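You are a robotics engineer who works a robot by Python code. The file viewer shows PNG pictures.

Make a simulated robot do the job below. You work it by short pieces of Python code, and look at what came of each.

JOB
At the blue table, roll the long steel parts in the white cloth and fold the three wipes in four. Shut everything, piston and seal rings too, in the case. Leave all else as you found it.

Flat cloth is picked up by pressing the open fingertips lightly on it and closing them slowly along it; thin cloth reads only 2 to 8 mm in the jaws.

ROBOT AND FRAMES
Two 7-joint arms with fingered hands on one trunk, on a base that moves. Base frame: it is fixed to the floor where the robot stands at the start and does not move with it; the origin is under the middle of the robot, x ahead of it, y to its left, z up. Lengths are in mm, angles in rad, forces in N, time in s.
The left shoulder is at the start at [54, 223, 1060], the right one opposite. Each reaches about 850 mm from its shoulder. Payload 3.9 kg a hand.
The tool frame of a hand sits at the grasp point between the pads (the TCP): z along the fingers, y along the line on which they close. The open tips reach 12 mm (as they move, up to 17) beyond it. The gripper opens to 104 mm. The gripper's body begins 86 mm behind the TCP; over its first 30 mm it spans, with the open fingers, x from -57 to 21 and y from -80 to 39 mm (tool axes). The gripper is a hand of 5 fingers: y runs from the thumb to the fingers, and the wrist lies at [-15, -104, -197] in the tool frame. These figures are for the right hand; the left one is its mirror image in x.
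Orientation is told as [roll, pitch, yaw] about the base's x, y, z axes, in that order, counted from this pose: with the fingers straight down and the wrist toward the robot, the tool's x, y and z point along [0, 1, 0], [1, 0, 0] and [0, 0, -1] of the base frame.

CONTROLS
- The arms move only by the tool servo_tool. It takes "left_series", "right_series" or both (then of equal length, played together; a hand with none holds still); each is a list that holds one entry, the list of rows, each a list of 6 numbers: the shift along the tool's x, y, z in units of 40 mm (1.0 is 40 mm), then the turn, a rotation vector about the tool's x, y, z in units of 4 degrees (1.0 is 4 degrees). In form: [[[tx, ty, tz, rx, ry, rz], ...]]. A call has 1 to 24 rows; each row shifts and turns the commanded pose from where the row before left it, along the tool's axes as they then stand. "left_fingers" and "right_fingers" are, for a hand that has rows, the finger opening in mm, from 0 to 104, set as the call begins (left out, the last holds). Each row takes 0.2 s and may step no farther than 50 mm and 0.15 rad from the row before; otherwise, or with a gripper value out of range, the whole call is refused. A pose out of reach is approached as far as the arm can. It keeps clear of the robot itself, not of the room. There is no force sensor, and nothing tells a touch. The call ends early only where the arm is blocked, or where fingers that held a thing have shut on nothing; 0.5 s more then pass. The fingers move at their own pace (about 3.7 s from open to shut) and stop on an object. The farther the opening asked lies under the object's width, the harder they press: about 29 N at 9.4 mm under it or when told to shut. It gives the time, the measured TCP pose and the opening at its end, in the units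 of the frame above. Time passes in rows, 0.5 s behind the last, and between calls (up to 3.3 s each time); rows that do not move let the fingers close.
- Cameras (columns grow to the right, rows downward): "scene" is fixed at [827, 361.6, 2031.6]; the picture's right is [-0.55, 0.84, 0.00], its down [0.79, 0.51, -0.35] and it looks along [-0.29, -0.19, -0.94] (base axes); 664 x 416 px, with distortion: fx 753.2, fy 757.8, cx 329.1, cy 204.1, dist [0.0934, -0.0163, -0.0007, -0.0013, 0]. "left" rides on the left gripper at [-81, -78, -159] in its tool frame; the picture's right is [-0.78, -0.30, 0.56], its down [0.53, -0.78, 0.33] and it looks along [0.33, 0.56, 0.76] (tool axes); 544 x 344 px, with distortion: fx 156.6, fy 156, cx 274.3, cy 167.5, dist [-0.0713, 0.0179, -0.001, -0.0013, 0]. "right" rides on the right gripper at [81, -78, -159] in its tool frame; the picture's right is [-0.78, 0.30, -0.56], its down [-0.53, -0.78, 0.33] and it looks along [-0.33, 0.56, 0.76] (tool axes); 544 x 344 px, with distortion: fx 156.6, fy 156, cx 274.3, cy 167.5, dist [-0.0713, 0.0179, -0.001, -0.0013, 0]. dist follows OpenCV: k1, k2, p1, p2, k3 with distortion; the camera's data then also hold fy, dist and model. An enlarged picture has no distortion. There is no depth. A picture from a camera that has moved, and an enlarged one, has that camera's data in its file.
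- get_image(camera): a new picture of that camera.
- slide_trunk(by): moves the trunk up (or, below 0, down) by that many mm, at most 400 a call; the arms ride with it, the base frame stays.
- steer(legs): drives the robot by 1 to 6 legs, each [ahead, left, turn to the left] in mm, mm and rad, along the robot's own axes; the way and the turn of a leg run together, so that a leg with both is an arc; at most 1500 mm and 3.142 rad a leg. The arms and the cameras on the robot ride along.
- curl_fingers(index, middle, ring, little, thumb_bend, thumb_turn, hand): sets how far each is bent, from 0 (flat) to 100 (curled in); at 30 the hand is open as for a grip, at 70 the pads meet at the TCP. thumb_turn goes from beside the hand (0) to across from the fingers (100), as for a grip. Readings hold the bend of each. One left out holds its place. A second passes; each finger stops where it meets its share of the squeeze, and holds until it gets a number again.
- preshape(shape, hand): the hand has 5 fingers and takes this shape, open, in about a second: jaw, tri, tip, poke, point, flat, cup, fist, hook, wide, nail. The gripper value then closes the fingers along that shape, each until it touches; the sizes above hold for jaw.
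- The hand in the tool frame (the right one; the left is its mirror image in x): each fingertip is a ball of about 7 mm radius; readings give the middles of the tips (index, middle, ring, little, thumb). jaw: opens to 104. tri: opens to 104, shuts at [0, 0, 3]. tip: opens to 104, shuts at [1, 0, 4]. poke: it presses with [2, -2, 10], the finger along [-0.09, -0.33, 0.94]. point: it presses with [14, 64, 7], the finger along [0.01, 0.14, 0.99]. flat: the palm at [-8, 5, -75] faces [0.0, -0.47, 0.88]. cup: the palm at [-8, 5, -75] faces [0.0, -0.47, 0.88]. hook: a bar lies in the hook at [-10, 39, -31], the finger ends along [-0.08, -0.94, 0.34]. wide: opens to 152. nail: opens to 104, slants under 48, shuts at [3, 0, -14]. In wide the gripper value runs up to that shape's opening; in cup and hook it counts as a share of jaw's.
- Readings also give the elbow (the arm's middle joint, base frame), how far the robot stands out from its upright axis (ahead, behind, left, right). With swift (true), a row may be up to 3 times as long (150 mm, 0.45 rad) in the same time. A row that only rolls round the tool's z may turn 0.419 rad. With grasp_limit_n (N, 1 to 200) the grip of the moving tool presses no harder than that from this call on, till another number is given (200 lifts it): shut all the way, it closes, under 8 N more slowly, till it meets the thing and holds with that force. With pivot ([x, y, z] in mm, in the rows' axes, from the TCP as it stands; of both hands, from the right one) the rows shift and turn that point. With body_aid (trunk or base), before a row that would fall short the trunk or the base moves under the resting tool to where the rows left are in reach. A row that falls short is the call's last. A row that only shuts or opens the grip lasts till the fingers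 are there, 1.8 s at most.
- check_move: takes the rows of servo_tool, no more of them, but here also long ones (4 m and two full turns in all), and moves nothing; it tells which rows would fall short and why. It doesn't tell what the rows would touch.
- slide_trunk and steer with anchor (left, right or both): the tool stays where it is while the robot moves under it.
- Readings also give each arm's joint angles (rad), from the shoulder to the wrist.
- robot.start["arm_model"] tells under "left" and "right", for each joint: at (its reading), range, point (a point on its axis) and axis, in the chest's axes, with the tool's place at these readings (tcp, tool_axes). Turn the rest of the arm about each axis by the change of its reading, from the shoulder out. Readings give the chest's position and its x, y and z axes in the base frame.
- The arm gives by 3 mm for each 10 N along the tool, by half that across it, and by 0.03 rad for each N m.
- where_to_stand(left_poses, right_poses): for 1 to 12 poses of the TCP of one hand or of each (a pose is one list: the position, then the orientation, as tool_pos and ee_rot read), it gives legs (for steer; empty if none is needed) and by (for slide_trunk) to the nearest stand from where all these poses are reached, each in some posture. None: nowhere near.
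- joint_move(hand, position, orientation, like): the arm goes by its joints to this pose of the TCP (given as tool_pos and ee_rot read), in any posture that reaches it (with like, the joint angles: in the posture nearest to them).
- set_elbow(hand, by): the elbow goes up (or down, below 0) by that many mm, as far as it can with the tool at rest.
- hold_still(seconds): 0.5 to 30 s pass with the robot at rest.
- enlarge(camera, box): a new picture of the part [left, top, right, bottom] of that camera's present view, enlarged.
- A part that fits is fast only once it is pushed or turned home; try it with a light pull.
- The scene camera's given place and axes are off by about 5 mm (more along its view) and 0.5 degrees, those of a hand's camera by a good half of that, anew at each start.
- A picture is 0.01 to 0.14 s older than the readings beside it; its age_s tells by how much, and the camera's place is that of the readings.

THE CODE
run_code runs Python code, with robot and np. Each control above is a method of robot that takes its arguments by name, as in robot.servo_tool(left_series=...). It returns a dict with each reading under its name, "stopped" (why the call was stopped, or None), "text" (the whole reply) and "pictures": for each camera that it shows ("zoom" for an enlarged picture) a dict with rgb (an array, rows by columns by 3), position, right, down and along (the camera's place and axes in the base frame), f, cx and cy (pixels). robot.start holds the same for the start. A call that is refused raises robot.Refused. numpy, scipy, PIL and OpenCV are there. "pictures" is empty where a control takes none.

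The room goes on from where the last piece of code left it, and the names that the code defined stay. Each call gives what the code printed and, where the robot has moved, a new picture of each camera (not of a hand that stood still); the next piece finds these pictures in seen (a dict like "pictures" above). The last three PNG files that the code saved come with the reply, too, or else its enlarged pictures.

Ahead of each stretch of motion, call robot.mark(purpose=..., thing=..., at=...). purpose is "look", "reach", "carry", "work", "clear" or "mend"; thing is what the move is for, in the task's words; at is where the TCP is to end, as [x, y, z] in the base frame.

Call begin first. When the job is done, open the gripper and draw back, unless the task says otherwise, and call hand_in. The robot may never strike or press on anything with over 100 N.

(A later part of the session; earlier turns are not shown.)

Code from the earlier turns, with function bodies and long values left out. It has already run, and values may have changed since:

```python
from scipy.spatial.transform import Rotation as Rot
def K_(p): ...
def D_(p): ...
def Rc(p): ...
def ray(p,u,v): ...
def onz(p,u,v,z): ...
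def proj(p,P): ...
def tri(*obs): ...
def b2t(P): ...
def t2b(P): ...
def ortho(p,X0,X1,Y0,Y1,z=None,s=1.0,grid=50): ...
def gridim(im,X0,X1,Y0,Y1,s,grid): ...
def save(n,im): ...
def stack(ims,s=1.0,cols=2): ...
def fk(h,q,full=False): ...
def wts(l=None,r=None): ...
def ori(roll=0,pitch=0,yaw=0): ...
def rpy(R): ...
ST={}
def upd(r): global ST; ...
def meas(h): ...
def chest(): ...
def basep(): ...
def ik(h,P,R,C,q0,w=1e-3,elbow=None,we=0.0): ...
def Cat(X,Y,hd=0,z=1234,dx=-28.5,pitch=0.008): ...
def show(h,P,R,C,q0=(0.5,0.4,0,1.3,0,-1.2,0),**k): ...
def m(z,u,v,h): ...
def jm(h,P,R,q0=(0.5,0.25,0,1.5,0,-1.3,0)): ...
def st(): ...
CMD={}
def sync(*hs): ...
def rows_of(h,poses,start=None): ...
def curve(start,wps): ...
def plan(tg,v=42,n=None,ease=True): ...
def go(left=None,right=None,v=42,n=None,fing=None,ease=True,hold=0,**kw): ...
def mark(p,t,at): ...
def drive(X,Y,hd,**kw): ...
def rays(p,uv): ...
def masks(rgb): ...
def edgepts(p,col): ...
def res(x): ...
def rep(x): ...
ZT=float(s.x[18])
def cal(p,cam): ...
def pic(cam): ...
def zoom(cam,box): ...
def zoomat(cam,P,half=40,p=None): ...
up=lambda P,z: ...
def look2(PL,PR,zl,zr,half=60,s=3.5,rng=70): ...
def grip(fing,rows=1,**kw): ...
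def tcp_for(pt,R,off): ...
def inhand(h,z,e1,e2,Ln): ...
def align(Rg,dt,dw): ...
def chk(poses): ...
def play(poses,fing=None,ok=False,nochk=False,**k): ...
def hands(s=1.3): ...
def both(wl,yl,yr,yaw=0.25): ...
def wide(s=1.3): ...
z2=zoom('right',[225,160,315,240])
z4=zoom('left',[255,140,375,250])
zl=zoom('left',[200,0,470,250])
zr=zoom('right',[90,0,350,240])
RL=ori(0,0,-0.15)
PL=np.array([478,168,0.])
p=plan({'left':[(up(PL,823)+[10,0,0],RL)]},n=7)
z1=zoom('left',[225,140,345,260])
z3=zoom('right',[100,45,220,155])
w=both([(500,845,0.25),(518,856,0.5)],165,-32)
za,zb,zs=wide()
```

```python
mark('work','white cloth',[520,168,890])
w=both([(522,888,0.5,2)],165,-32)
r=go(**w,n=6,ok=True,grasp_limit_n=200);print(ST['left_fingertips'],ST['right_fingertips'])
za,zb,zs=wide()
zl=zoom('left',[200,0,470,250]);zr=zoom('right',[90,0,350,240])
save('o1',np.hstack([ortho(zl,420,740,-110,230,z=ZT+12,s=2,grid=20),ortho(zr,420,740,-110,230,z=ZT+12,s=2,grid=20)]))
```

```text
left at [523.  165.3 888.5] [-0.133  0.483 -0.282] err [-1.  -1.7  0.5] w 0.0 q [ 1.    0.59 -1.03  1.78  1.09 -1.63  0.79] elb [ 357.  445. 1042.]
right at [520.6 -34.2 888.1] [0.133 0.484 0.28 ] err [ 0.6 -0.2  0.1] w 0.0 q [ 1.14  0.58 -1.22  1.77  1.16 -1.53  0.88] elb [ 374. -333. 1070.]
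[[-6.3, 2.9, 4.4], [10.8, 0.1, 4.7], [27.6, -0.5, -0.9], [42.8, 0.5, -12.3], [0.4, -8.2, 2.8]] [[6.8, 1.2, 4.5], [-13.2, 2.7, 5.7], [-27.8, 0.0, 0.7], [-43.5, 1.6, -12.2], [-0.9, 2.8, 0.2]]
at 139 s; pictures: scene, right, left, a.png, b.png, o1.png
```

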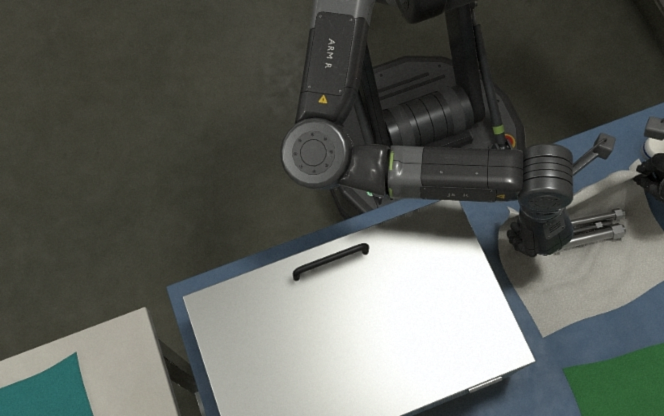

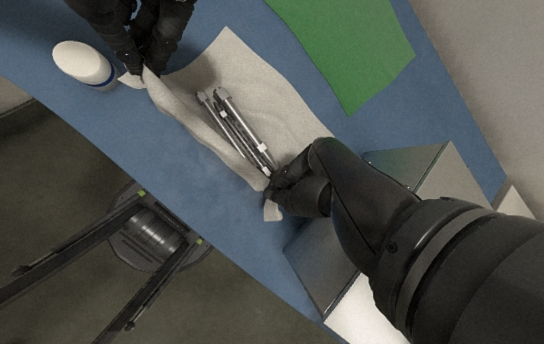

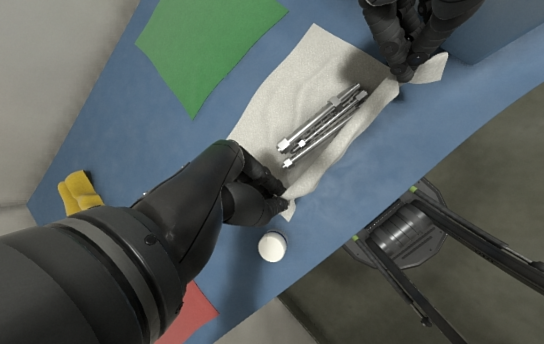

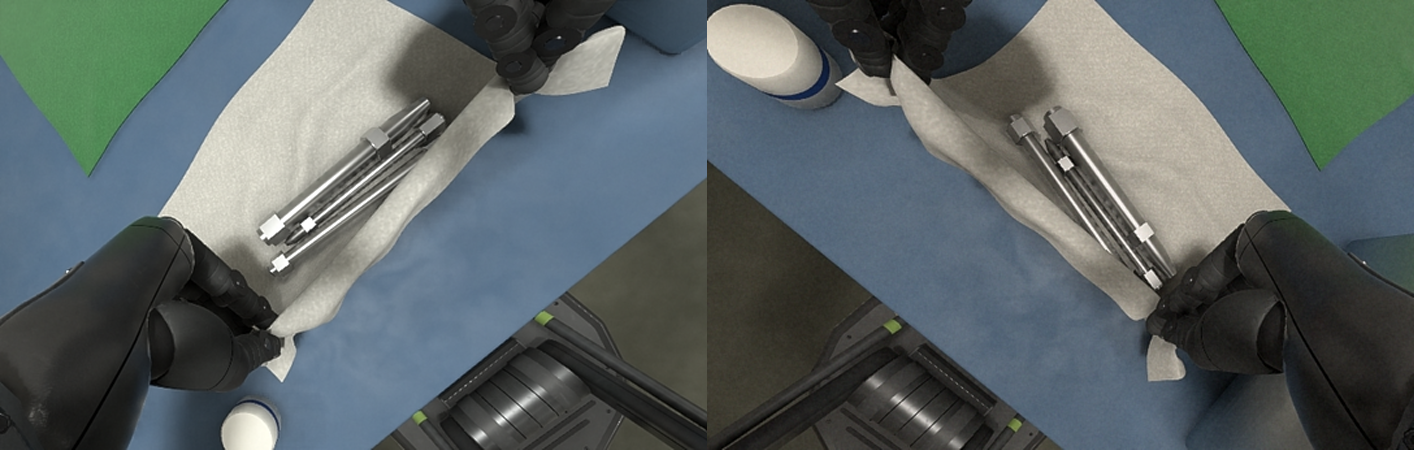

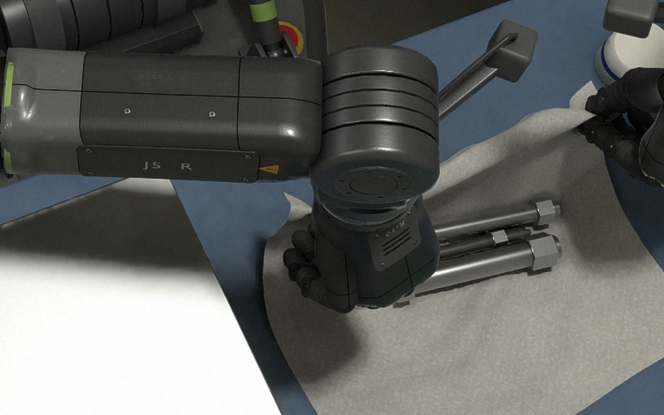

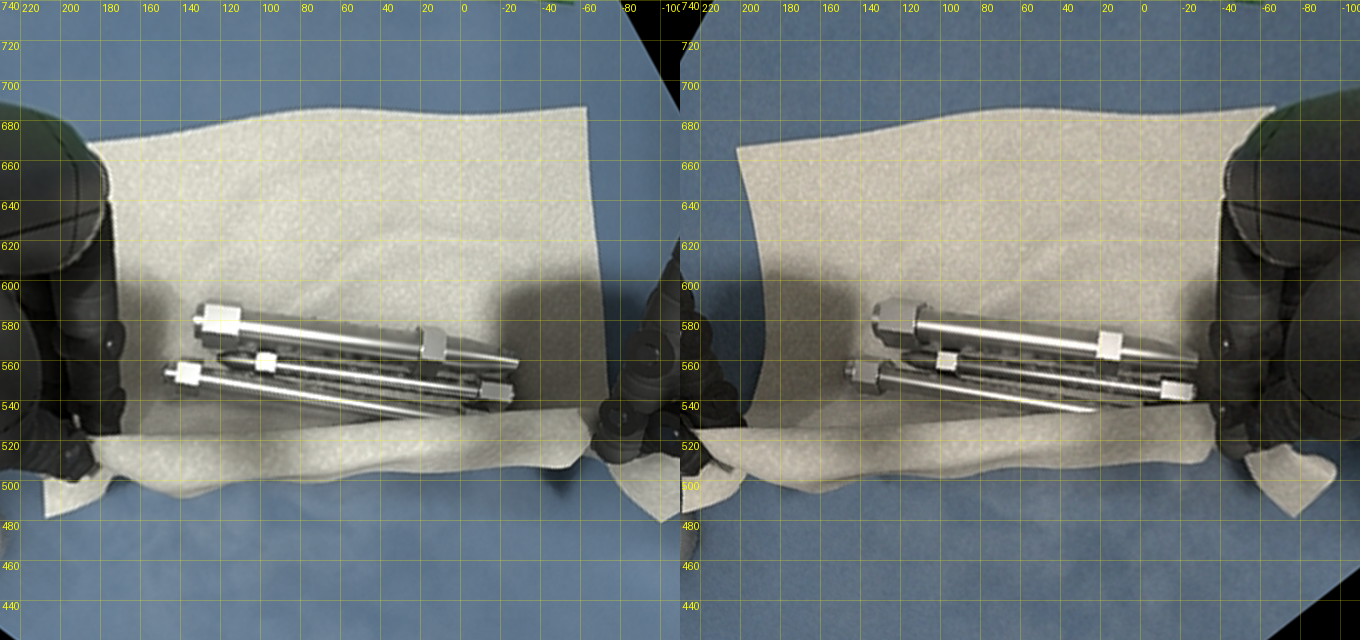

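```python
P,R=CMD['right']
mark('work','white cloth',P+[4,0,22])
r=go(right=[(P+[4,3,22],R)],n=5,ok=True);print(ST['left_fingertips'],ST['right_fingertips'])
def wide2(z=12,X0=420,X1=740):
    za,zb,zs=wide()
    zl=zoom('left',[200,0,470,250]);zr=zoom('right',[90,0,350,240])
    save('o1',np.hstack([ortho(zl,X0,X1,-110,230,z=ZT+z,s=2,grid=20),ortho(zr,X0,X1,-110,230,z=ZT+z,s=2,grid=20)]))
wide2()
```

```text
right at [524.2 -31.1 910.4] [0.133 0.484 0.28 ] err [ 0.2 -0.1  0.4] w 0.0 q [ 1.17  0.56 -1.2   1.77  1.19 -1.57  0.89] elb [ 380. -329. 1079.]
[[-6.3, 2.9, 4.4], [10.8, 0.1, 4.7], [27.6, -0.5, -0.9], [42.8, 0.5, -12.3], [0.4, -8.2, 2.8]] [[6.8, 1.2, 4.5], [-13.2, 2.7, 5.7], [-27.8, 0.0, 0.7], [-43.5, 1.6, -12.2], [-0.9, 2.8, 0.2]]
at 141 s; pictures: scene, right, a.png, b.png, o1.png
```

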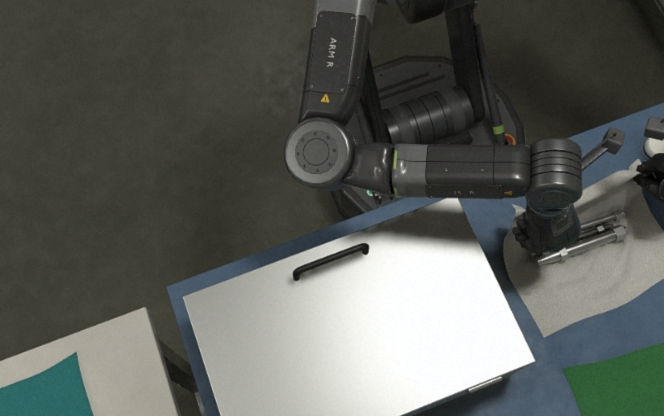

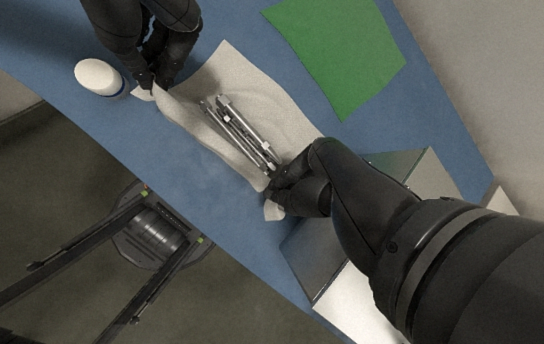

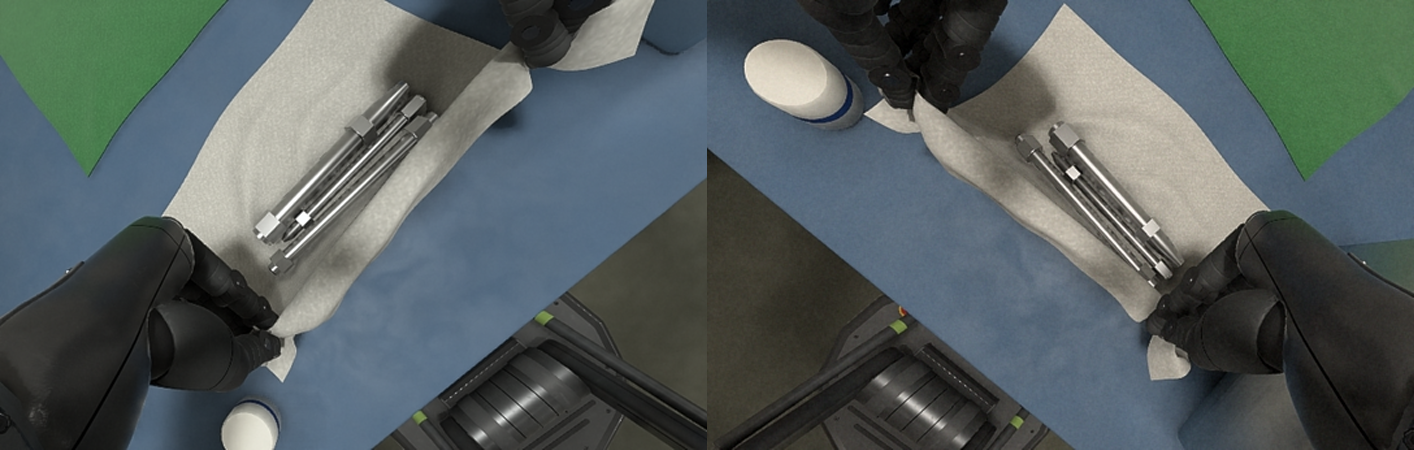

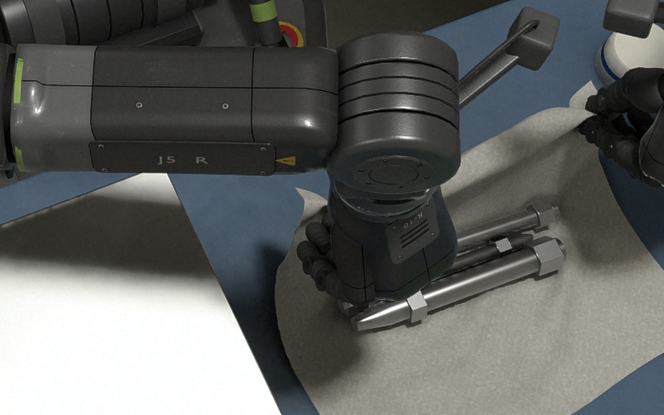

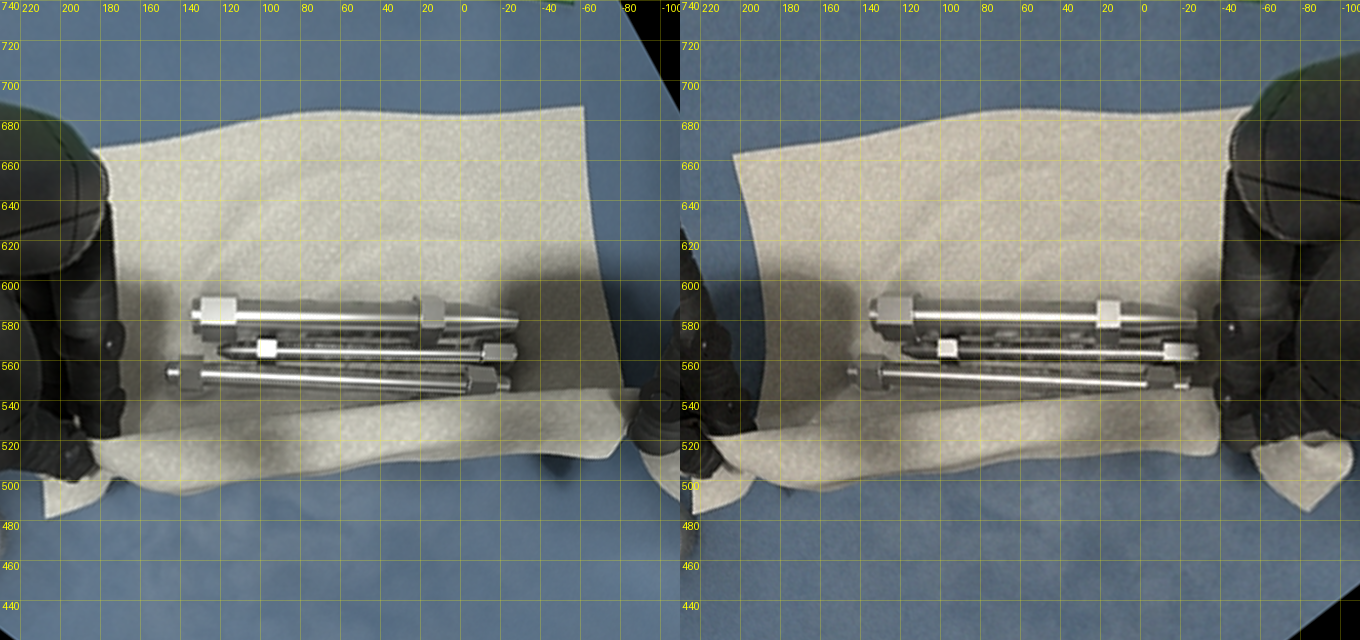

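```python
def hp(X,Y,z,pt,yaw): return ([X,Y,z],Rot.from_euler('y',pt).as_matrix()@ori(0,0,yaw))
mark('work','white cloth',[462,166,818])
r=go(left=[hp(492,167,868,0.4,-0.25),hp(470,167,840,0.3,-0.25),hp(462,167,820,0.2,-0.25)],right=[hp(485,-32,880,0.4,0.25),hp(456,-32,845,0.3,0.25),hp(445,-32,820,0.2,0.25)],v=22,ok=True)
wide2(z=2,X0=380,X1=720)
```

```text
left at [460.9 165.3 820.4] [-0.054  0.197 -0.252] err [-1.1 -1.7  0.4] w 0.0 q [ 0.74  0.74 -1.15  2.15  0.6  -1.42  1.  ] elb [ 290.  485. 1004.]
right at [445.2 -31.9 820.4] [0.051 0.19  0.254] err [0.2 0.1 0.4] w 0.0 q [ 0.9   0.71 -1.38  2.18  0.58 -1.4   1.19] elb [ 320. -368. 1027.]
at 144 s; pictures: scene, right, left, a.png, b.png, o1.png
```

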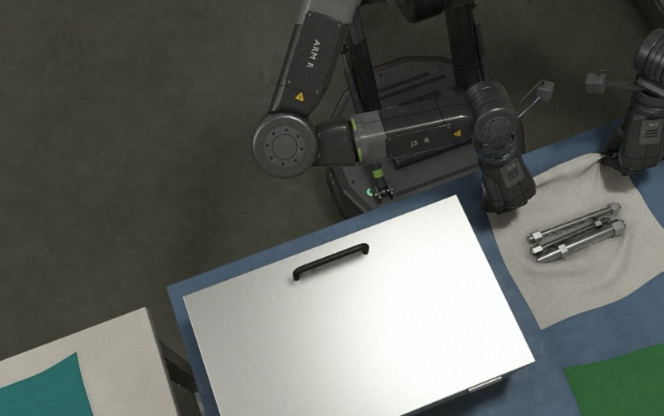

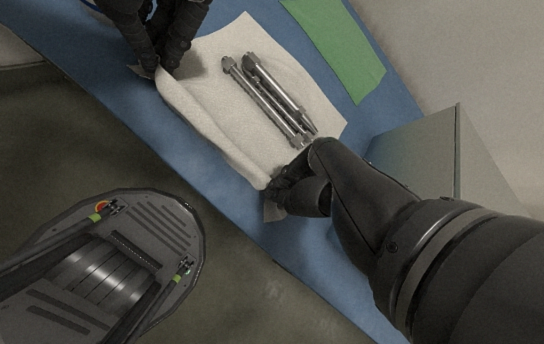

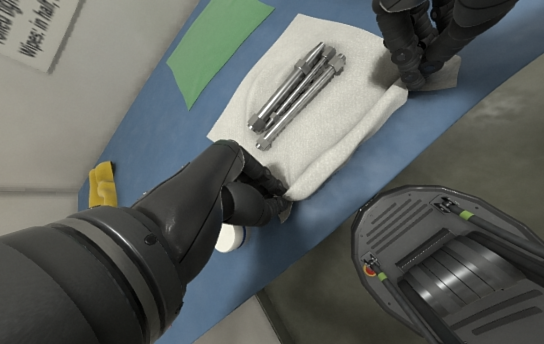

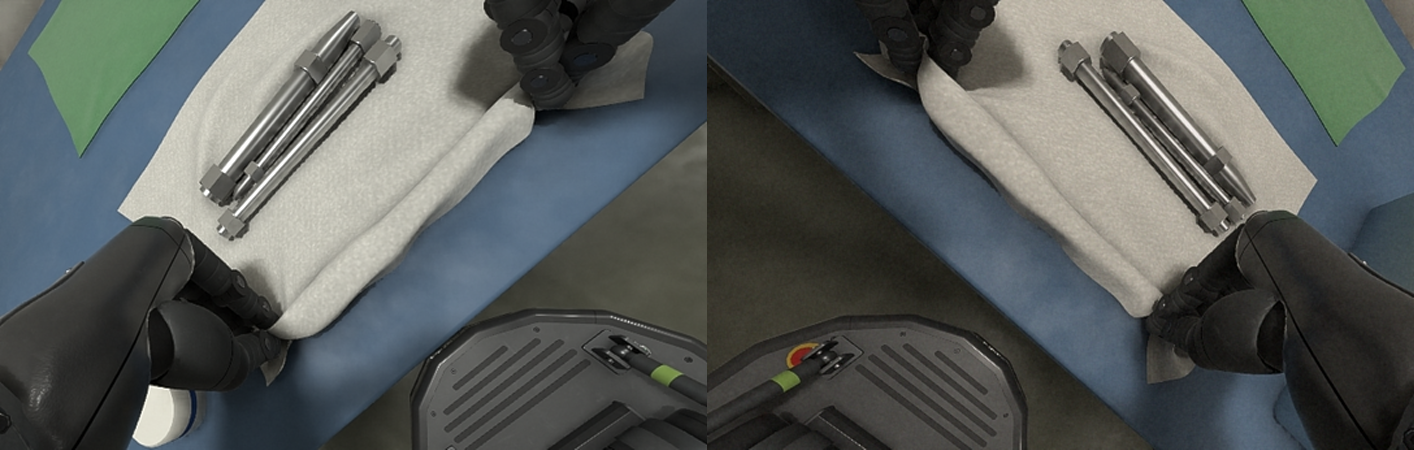

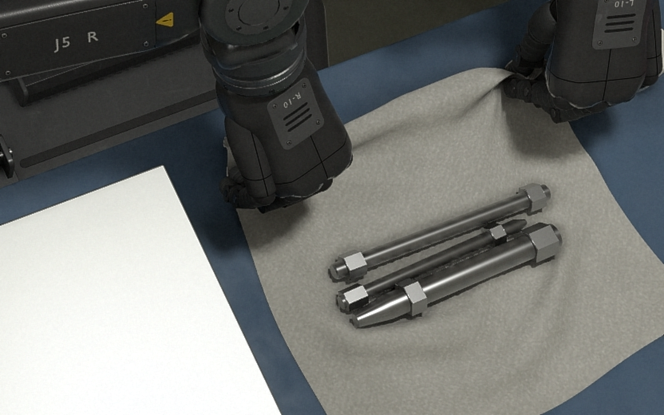

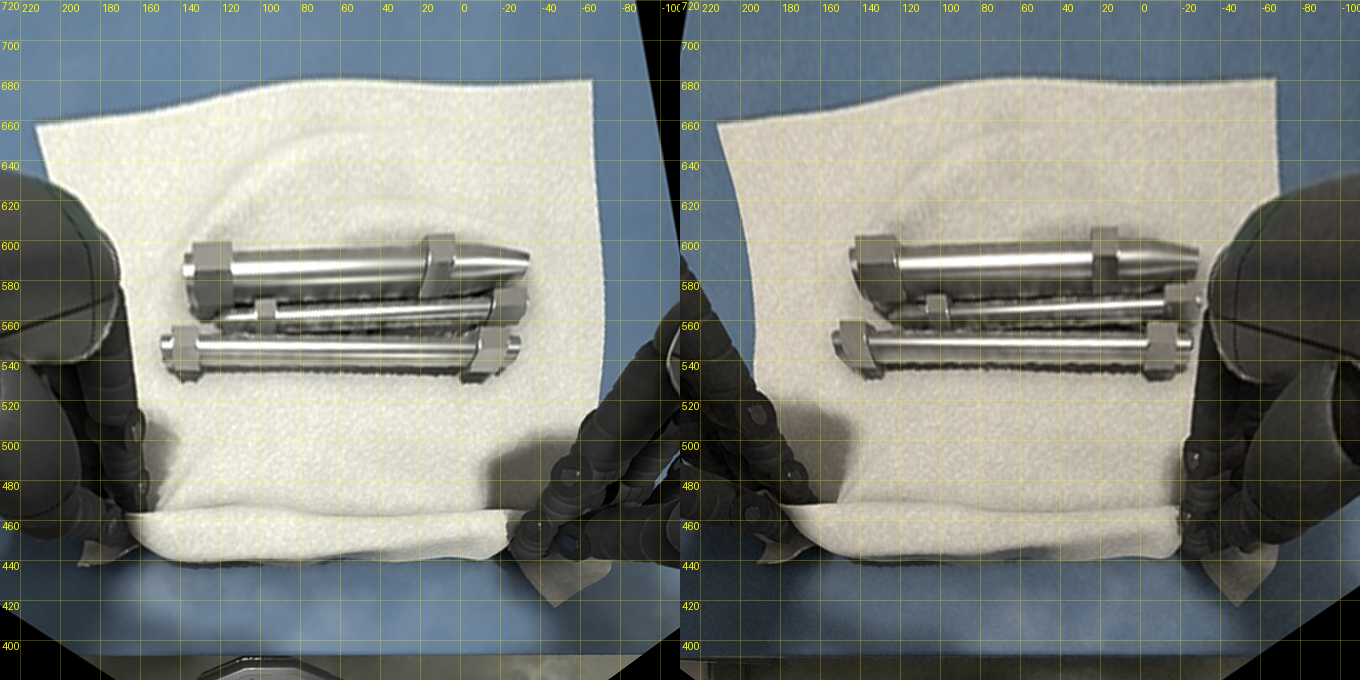

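```python
mark('clear','white cloth',[470,166,860])
r=grip({'left':25,'right':25},grasp_limit_n=14)
RL=ori(0,0,-0.25);RR=ori(0,0,0.25)
PL=np.array([645,160,0.]);PR=np.array([658,-28,0.])
mark('reach','white cloth',up(PL,830))
r=go(left=[([462,166,850],ori(0,0.1,-0.25)),([550,163,872],RL),([635,160,855],RL),(up(PL,832),RL)],right=[([445,-32,850],ori(0,0.1,0.25)),([550,-30,872],RR),([648,-28,855],RR),(up(PR,832),RR)],v=40)
zl=zoom('left',[215,10,500,290]);zr=zoom('right',[50,10,335,290])
save('o1',np.hstack([ortho(zl,400,740,-110,230,z=ZT+2,s=2,grid=20),ortho(zr,400,740,-110,230,z=ZT+2,s=2,grid=20)]))
```

```text
left at [461.1 165.9 820. ] [-0.054  0.197 -0.254] err [-0.9 -1.1  0. ] w 27.3 q [ 0.74  0.74 -1.15  2.15  0.6  -1.42  1.  ] elb [ 289.  486. 1004.]
right at [444.7 -31.5 820.6] [0.051 0.19  0.254] err [-0.3  0.5  0.6] w 25.4 q [ 0.9   0.71 -1.38  2.18  0.59 -1.4   1.19] elb [ 319. -367. 1027.]
left at [644.8 158.6 832.3] [-0.002  0.003 -0.25 ] err [-0.2 -1.4  0.3] w 27.3 q [ 0.92  0.54 -1.11  1.62  0.58 -1.16  0.74] elb [ 350.  429. 1015.]
right at [658.3 -28.  831.9] [0.003 0.003 0.251] err [ 0.3 -0.  -0.1] w 25.4 q [ 1.09  0.5  -1.32  1.53  0.66 -1.08  0.86] elb [ 377. -310. 1049.]
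at 148 s; pictures: scene, right, left, o1.png
```

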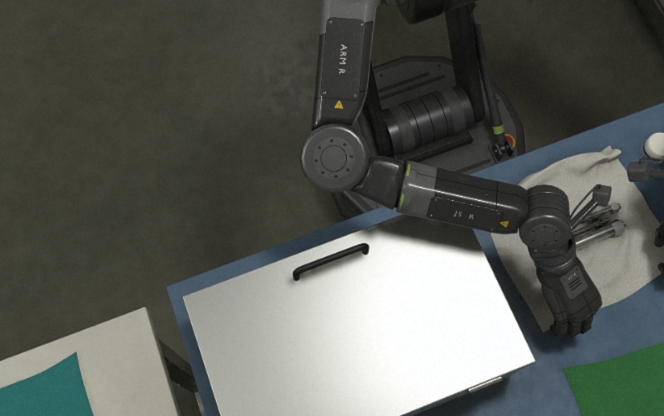

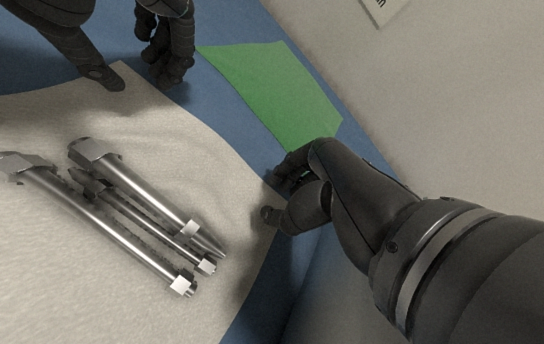

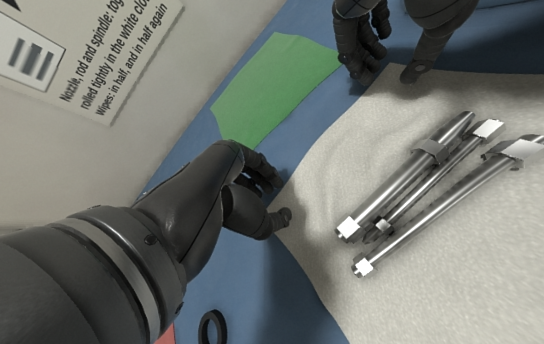

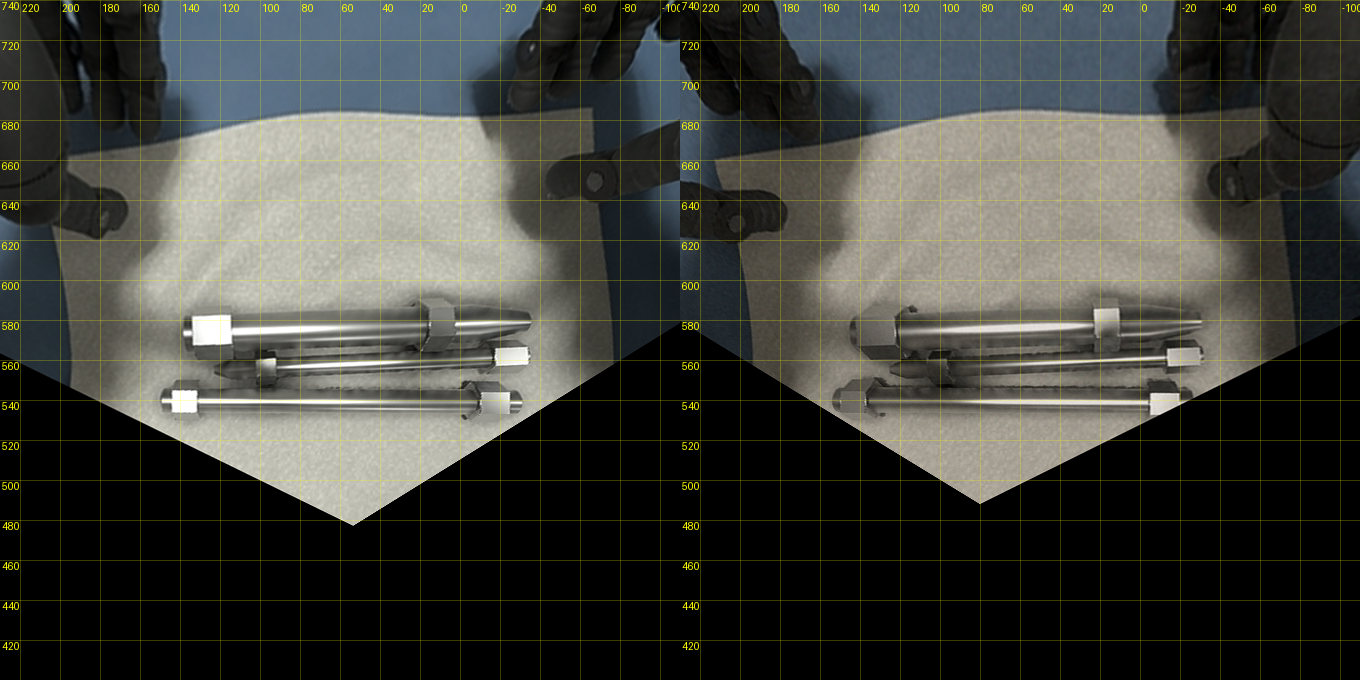

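```python
PL=np.array([647,161,0.]);PR=np.array([660,-28,0.])
mark('reach','white cloth',up(PL,810.3))
r=go(left=[(up(PL,810.3),RL)],right=[(up(PR,810.3),RR)],n=3)
r=grip({'left':0,'right':0},grasp_limit_n=14);print(ST['left_fingertips'],ST['right_fingertips'])
za,zb=hands()
mark('work','white cloth',up(PL,824)+[48,0,0])
r=go(left=[(up(PL,818)+[8,0,0],RL),(up(PL,822)+[50,1,0],RL)],right=[(up(PR,818)+[8,0,0],RR),(up(PR,822)+[44,-1,0],RR)],n=6,ok=True);print(ST['left_fingertips'],ST['right_fingertips'])
zc,zd=hands();save('a',stack([z['rgb'] for z in(za,zb,zc,zd)],1.3,2))
zl=zoom('left',[215,10,540,340]);zr=zoom('right',[4,10,335,340]);zs=zoom('scene',[455,115,664,400])
save('o1',np.hstack([ortho(zl,400,780,-110,230,z=ZT+10,s=2,grid=20),ortho(zs,400,780,-110,230,z=ZT+2,s=2,grid=20)]))
```

```text
left at [646.8 160.4 811.9] [-0.002  0.    -0.25 ] err [-0.2 -0.6  1.6] w 27.5 q [ 0.9   0.53 -1.13  1.57  0.56 -1.1   0.74] elb [ 347.  428. 1011.]
right at [660.3 -27.2 812.3] [ 0.005 -0.002  0.252] err [0.3 0.8 2. ] w 25.4 q [ 1.05  0.48 -1.33  1.49  0.63 -1.03  0.86] elb [ 374. -305. 1041.]
left at [646.8 159.1 812.2] [-0.003  0.002 -0.25 ] err [-0.2 -1.9  1.9] w 0.0 q [ 0.9   0.53 -1.13  1.57  0.57 -1.1   0.74] elb [ 348.  427. 1011.]
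right at [660.3 -26.1 812.5] [0.007 0.002 0.252] err [0.3 1.9 2.2] w 0.0 q [ 1.06  0.48 -1.33  1.48  0.63 -1.03  0.86] elb [ 375. -304. 1041.]
[[-2.2, 3.8, 3.2], [11.0, 1.9, 3.9], [27.9, 0.2, 0.7], [42.5, 2.1, -11.9], [2.9, -4.0, 2.7]] [[4.1, 3.0, 3.8], [-12.5, 2.1, 4.2], [-27.7, 0.1, 0.8], [-43.7, 0.9, -12.0], [-2.0, -7.6, 4.5]]
left at [696.5 161.2 821.6] [-0.002  0.004 -0.25 ] err [-0.5 -0.8 -0.4] w 0.0 q [ 0.98  0.45 -1.11  1.36  0.64 -1.05  0.62] elb [ 370.  402. 1024.]
right at [704.4 -28.2 822. ] [0.005 0.004 0.25 ] err [ 0.4  0.8 -0. ] w 0.0 q [ 1.11  0.41 -1.31  1.29  0.72 -0.98  0.73] elb [ 391. -282. 1051.]
[[-5.9, 1.8, 3.3], [10.9, 3.0, 4.1], [28.4, 4.5, 1.2], [42.5, 7.0, -11.0], [1.7, -7.2, 3.7]] [[4.1, 3.0, 3.8], [-12.5, 2.1, 4.2], [-27.7, 0.1, 0.8], [-43.7, 0.9, -12.0], [-2.0, -7.6, 4.5]]
at 155 s; pictures: scene, right, left, a.png, o1.png
```

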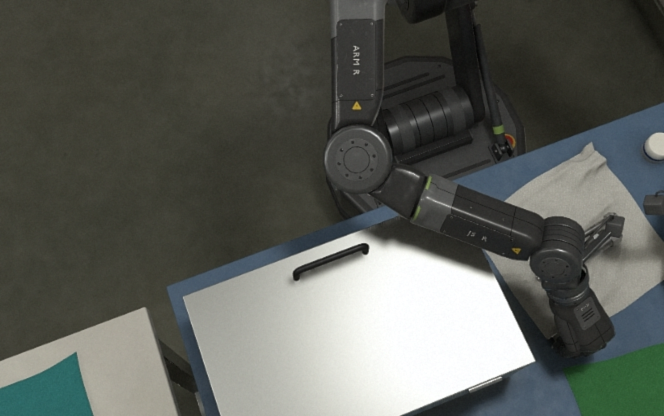

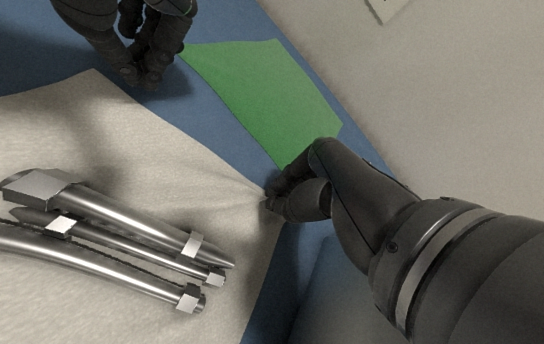

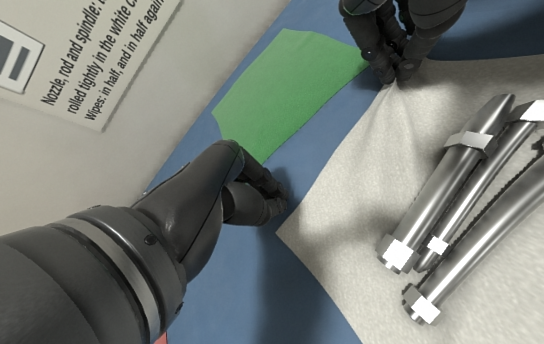

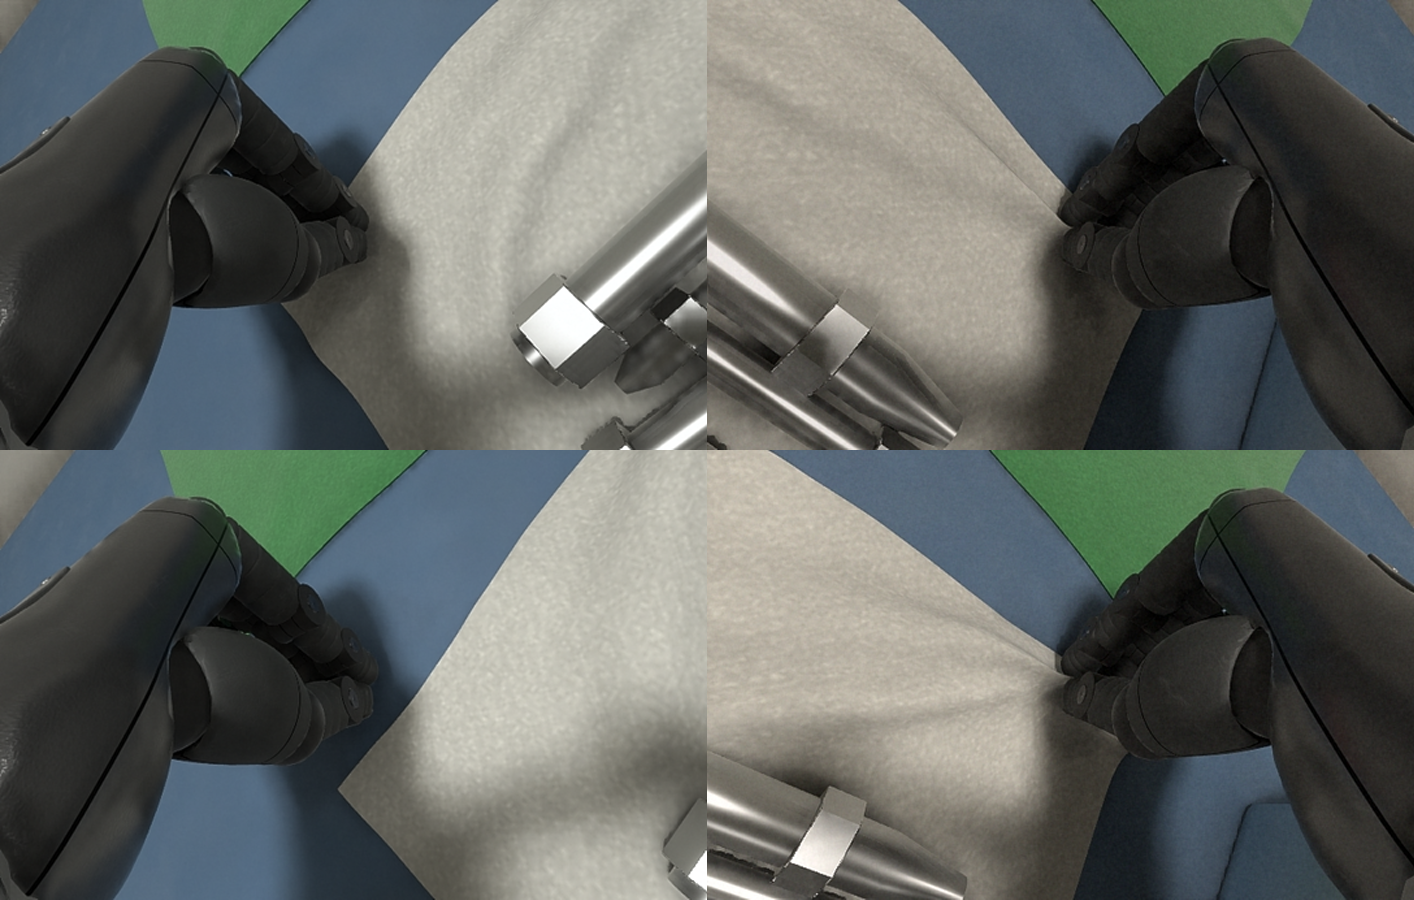

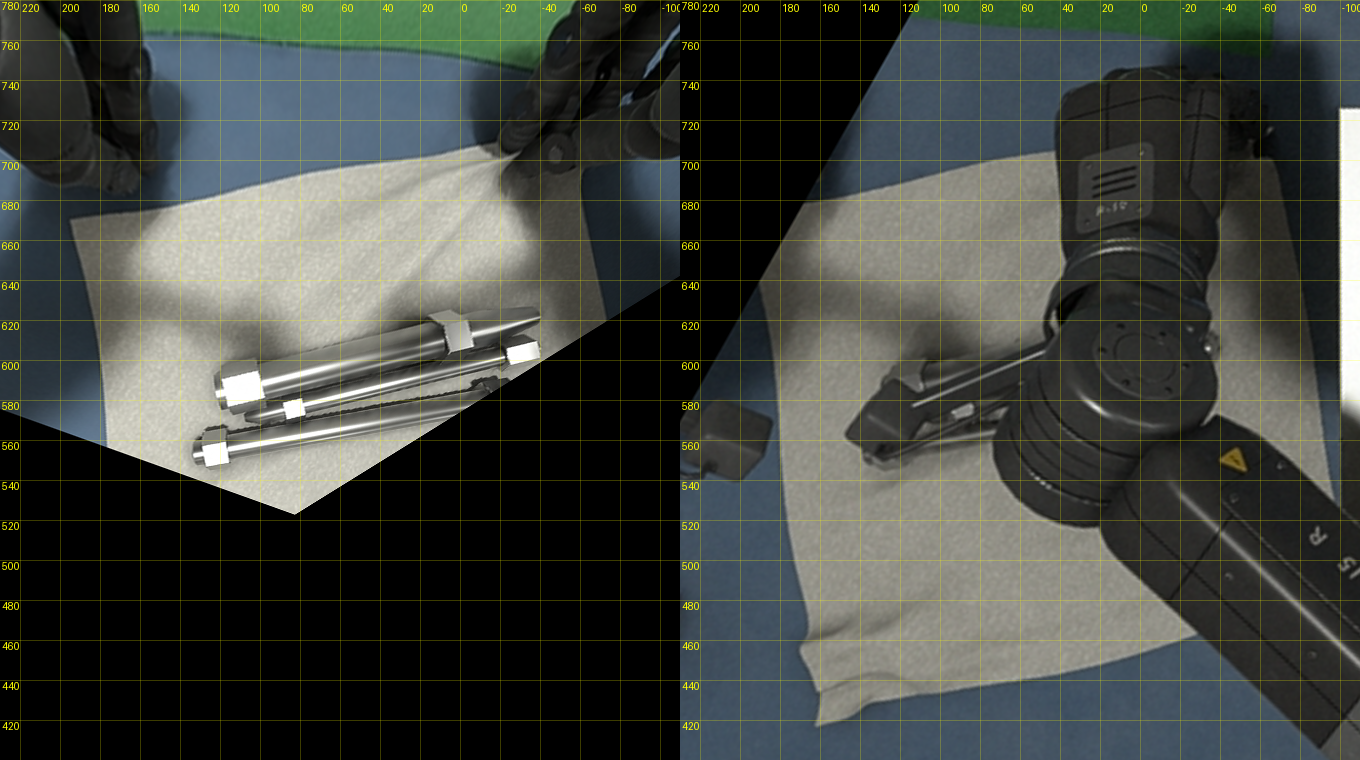

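```python
PL=np.array([647,152,0.])
mark('mend','white cloth',up(PL,809.5))
p=plan({'left':[([675,156,835],RL),(up(PL,832),RL)]},n=5);p['left']+=[(up(PL,z),RL) for z in(826,818,812,809.5)]
r=play(p,fing={'left':34})
z0=zoom('left',[215,125,345,265])
r=grip({'left':0},grasp_limit_n=14);print(ST['left_fingertips'])
z1=zoom('left',[215,125,345,265]);z2=zoom('right',[50,10,230,130]);save('a',stack([z['rgb'] for z in(z0,z1,z2)],1.3,2))
```

```text
left at [646.1 150.6 812.1] [-0.002 -0.002 -0.25 ] err [-0.9 -1.4  2.6] w 33.5 q [ 0.91  0.51 -1.14  1.57  0.55 -1.11  0.76] elb [ 350.  422. 1010.]
left at [646.3 149.8 812.4] [-0.004  0.    -0.25 ] err [-0.7 -2.2  2.9] w 0.0 q [ 0.91  0.51 -1.14  1.57  0.56 -1.11  0.76] elb [ 351.  421. 1010.]
[[-8.6, 2.8, 3.5], [10.8, 1.8, 4.9], [28.0, 0.3, -0.5], [43.0, 0.9, -11.8], [0.5, -6.3, 4.6]]
at 160 s; pictures: scene, left, a.png
```

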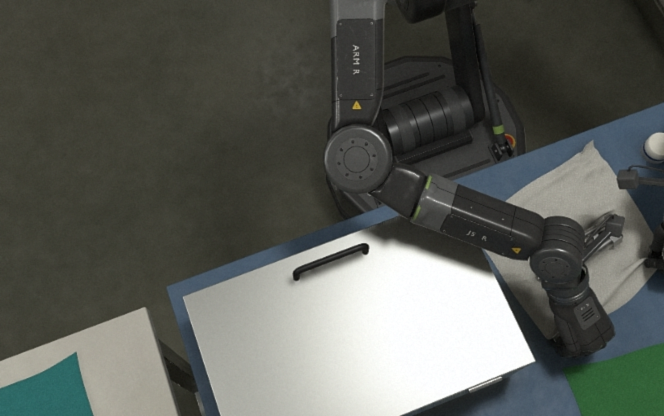

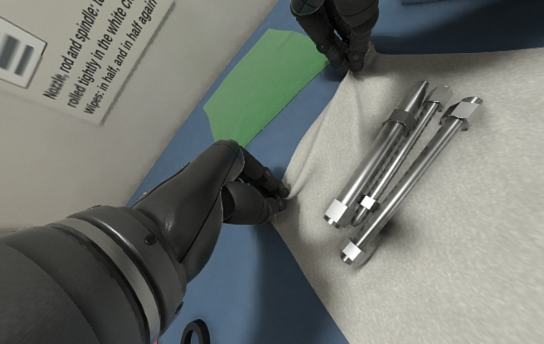

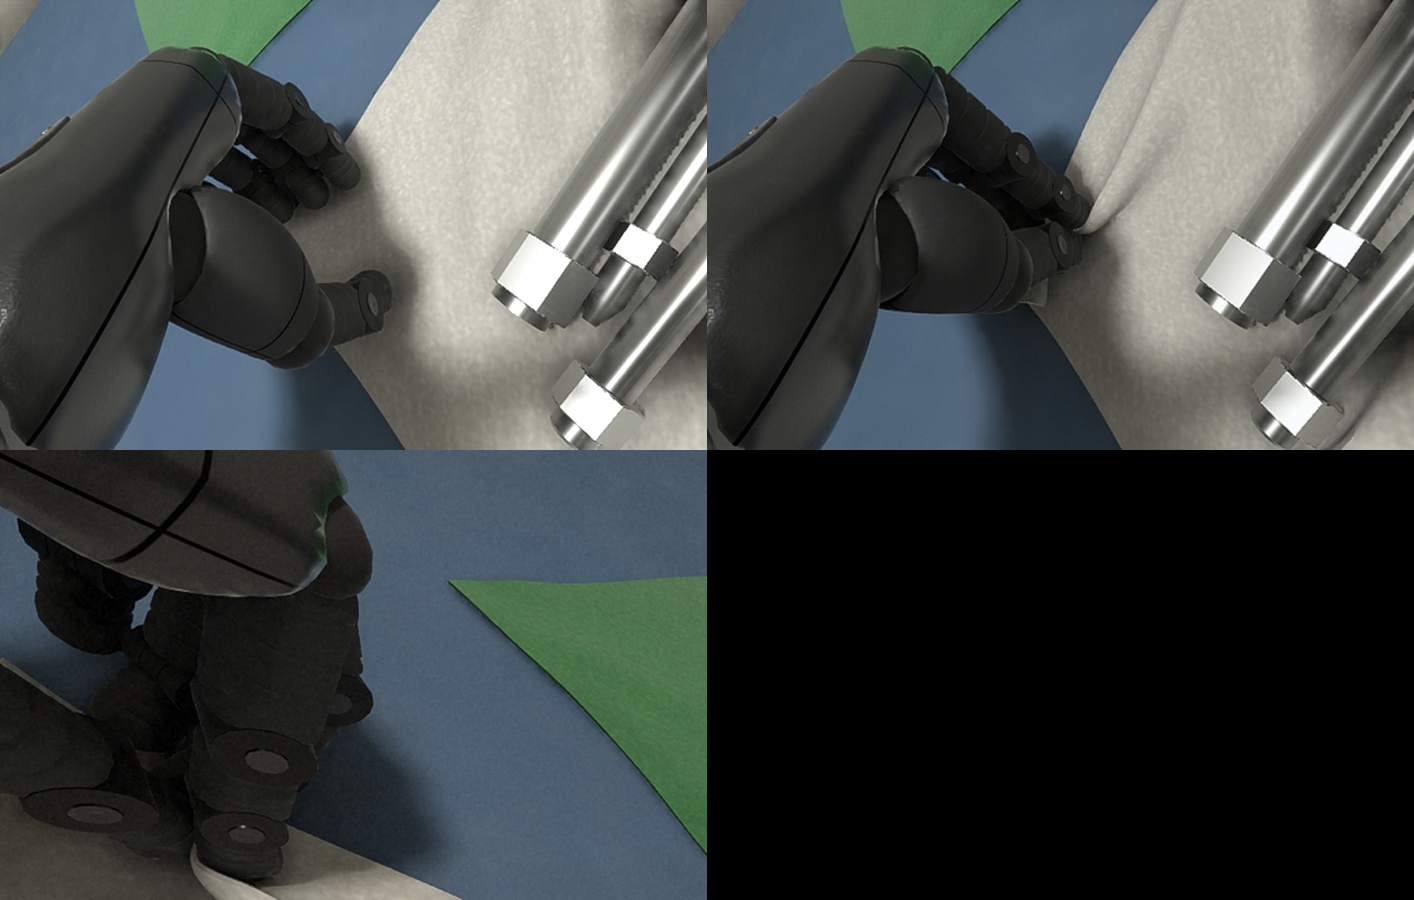

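```python
mark('work','white cloth',[692,165,824])
r=go(left=[([655,154,819],RL),([692,165,824],RL)],n=6,ok=True)
def two(z=10,X0=400,X1=780,Y0=-110,Y1=230,s=2):
    zl=zoom('left',[215,0,544,344]);zr=zoom('right',[0,0,330,344])
    save('o1',np.hstack([ortho(zl,X0,X1,Y0,Y1,z=ZT+z,s=s,grid=20),ortho(zr,X0,X1,Y0,Y1,z=ZT+z,s=s,grid=20)]))
two()
```

```text
left at [691.  162.7 824.7] [-0.003  0.003 -0.25 ] err [-1.  -2.3  0.7] w 0.0 q [ 0.98  0.46 -1.11  1.4   0.65 -1.06  0.63] elb [ 368.  408. 1024.]
at 162 s; pictures: scene, left, o1.png
```

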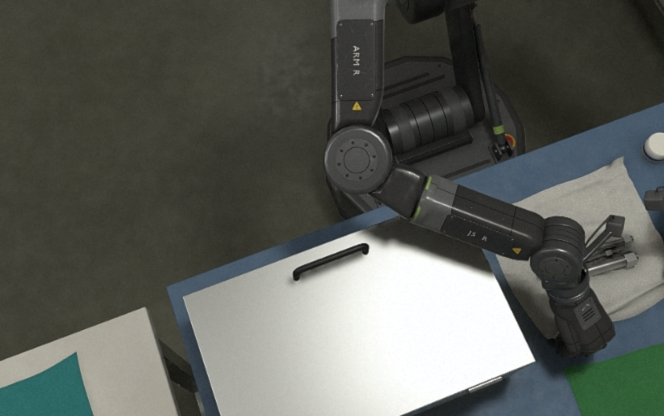

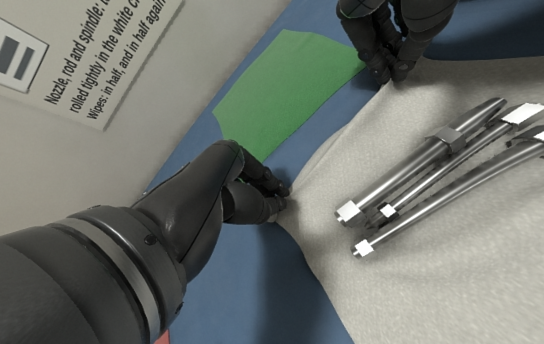

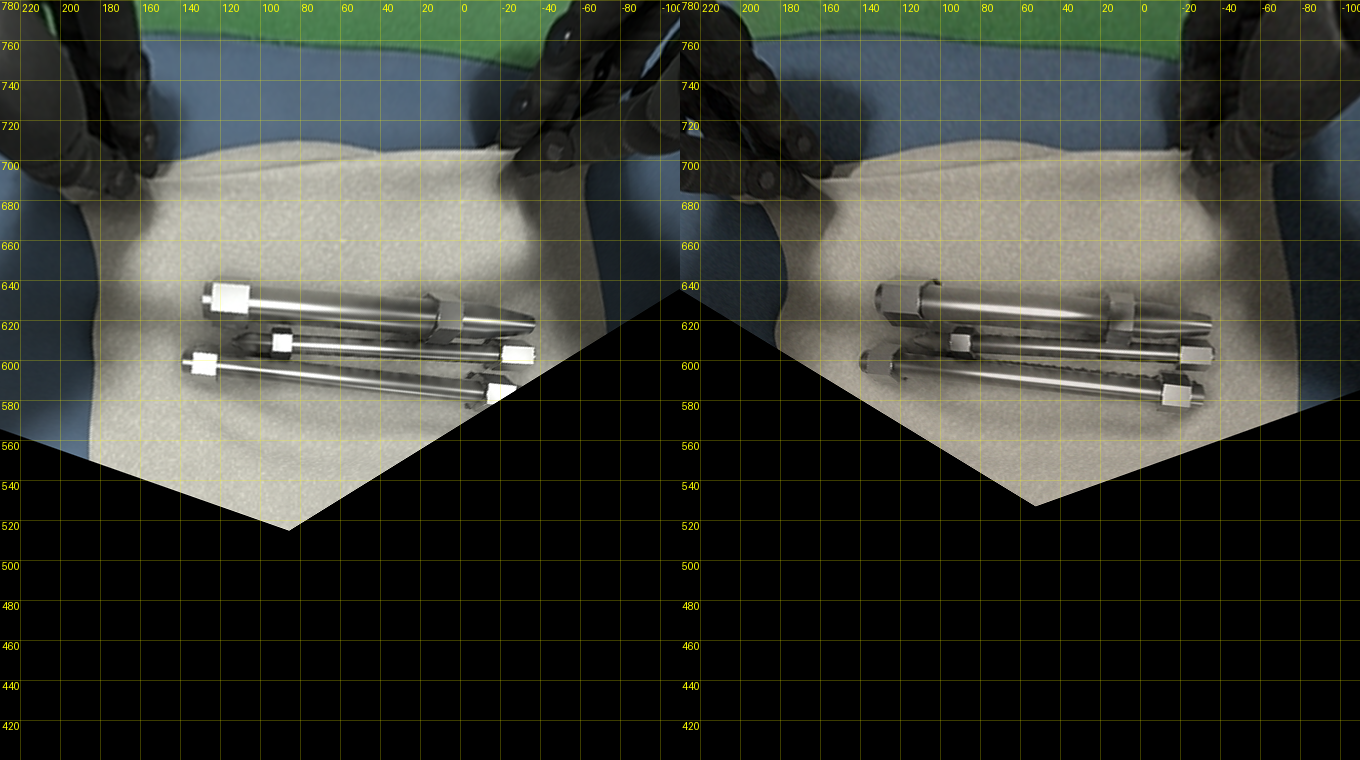

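```python
mark('work','white cloth',[585,163,832])
r=go(left=[hp(680,165,848,-0.05,-0.25),hp(650,165,866,-0.12,-0.25),hp(615,165,859,-0.22,-0.25),hp(592,165,843,-0.3,-0.25),hp(584,165,833,-0.3,-0.25)],
     right=[hp(688,-29,855,-0.05,0.25),hp(645,-29,882,-0.12,0.25),hp(598,-29,872,-0.22,0.25),hp(573,-29,848,-0.3,0.25),hp(566,-29,832,-0.3,0.25)],v=16,ok=True)
two(z=20);wide();
```

```text
left at [583.9 162.8 834.1] [ 0.073 -0.293 -0.261] err [-0.1 -2.2  1.1] w 0.0 q [ 0.69  0.69 -1.14  1.99  0.06 -1.12  1.02] elb [289. 471. 987.]
right at [566.6 -28.1 833. ] [-0.071 -0.291  0.261] err [0.6 0.9 1. ] w 0.0 q [ 0.86  0.67 -1.39  2.01  0.04 -1.19  1.22] elb [ 317. -356. 1012.]
at 166 s; pictures: scene, right, left, o1.png, a.png, b.png
```

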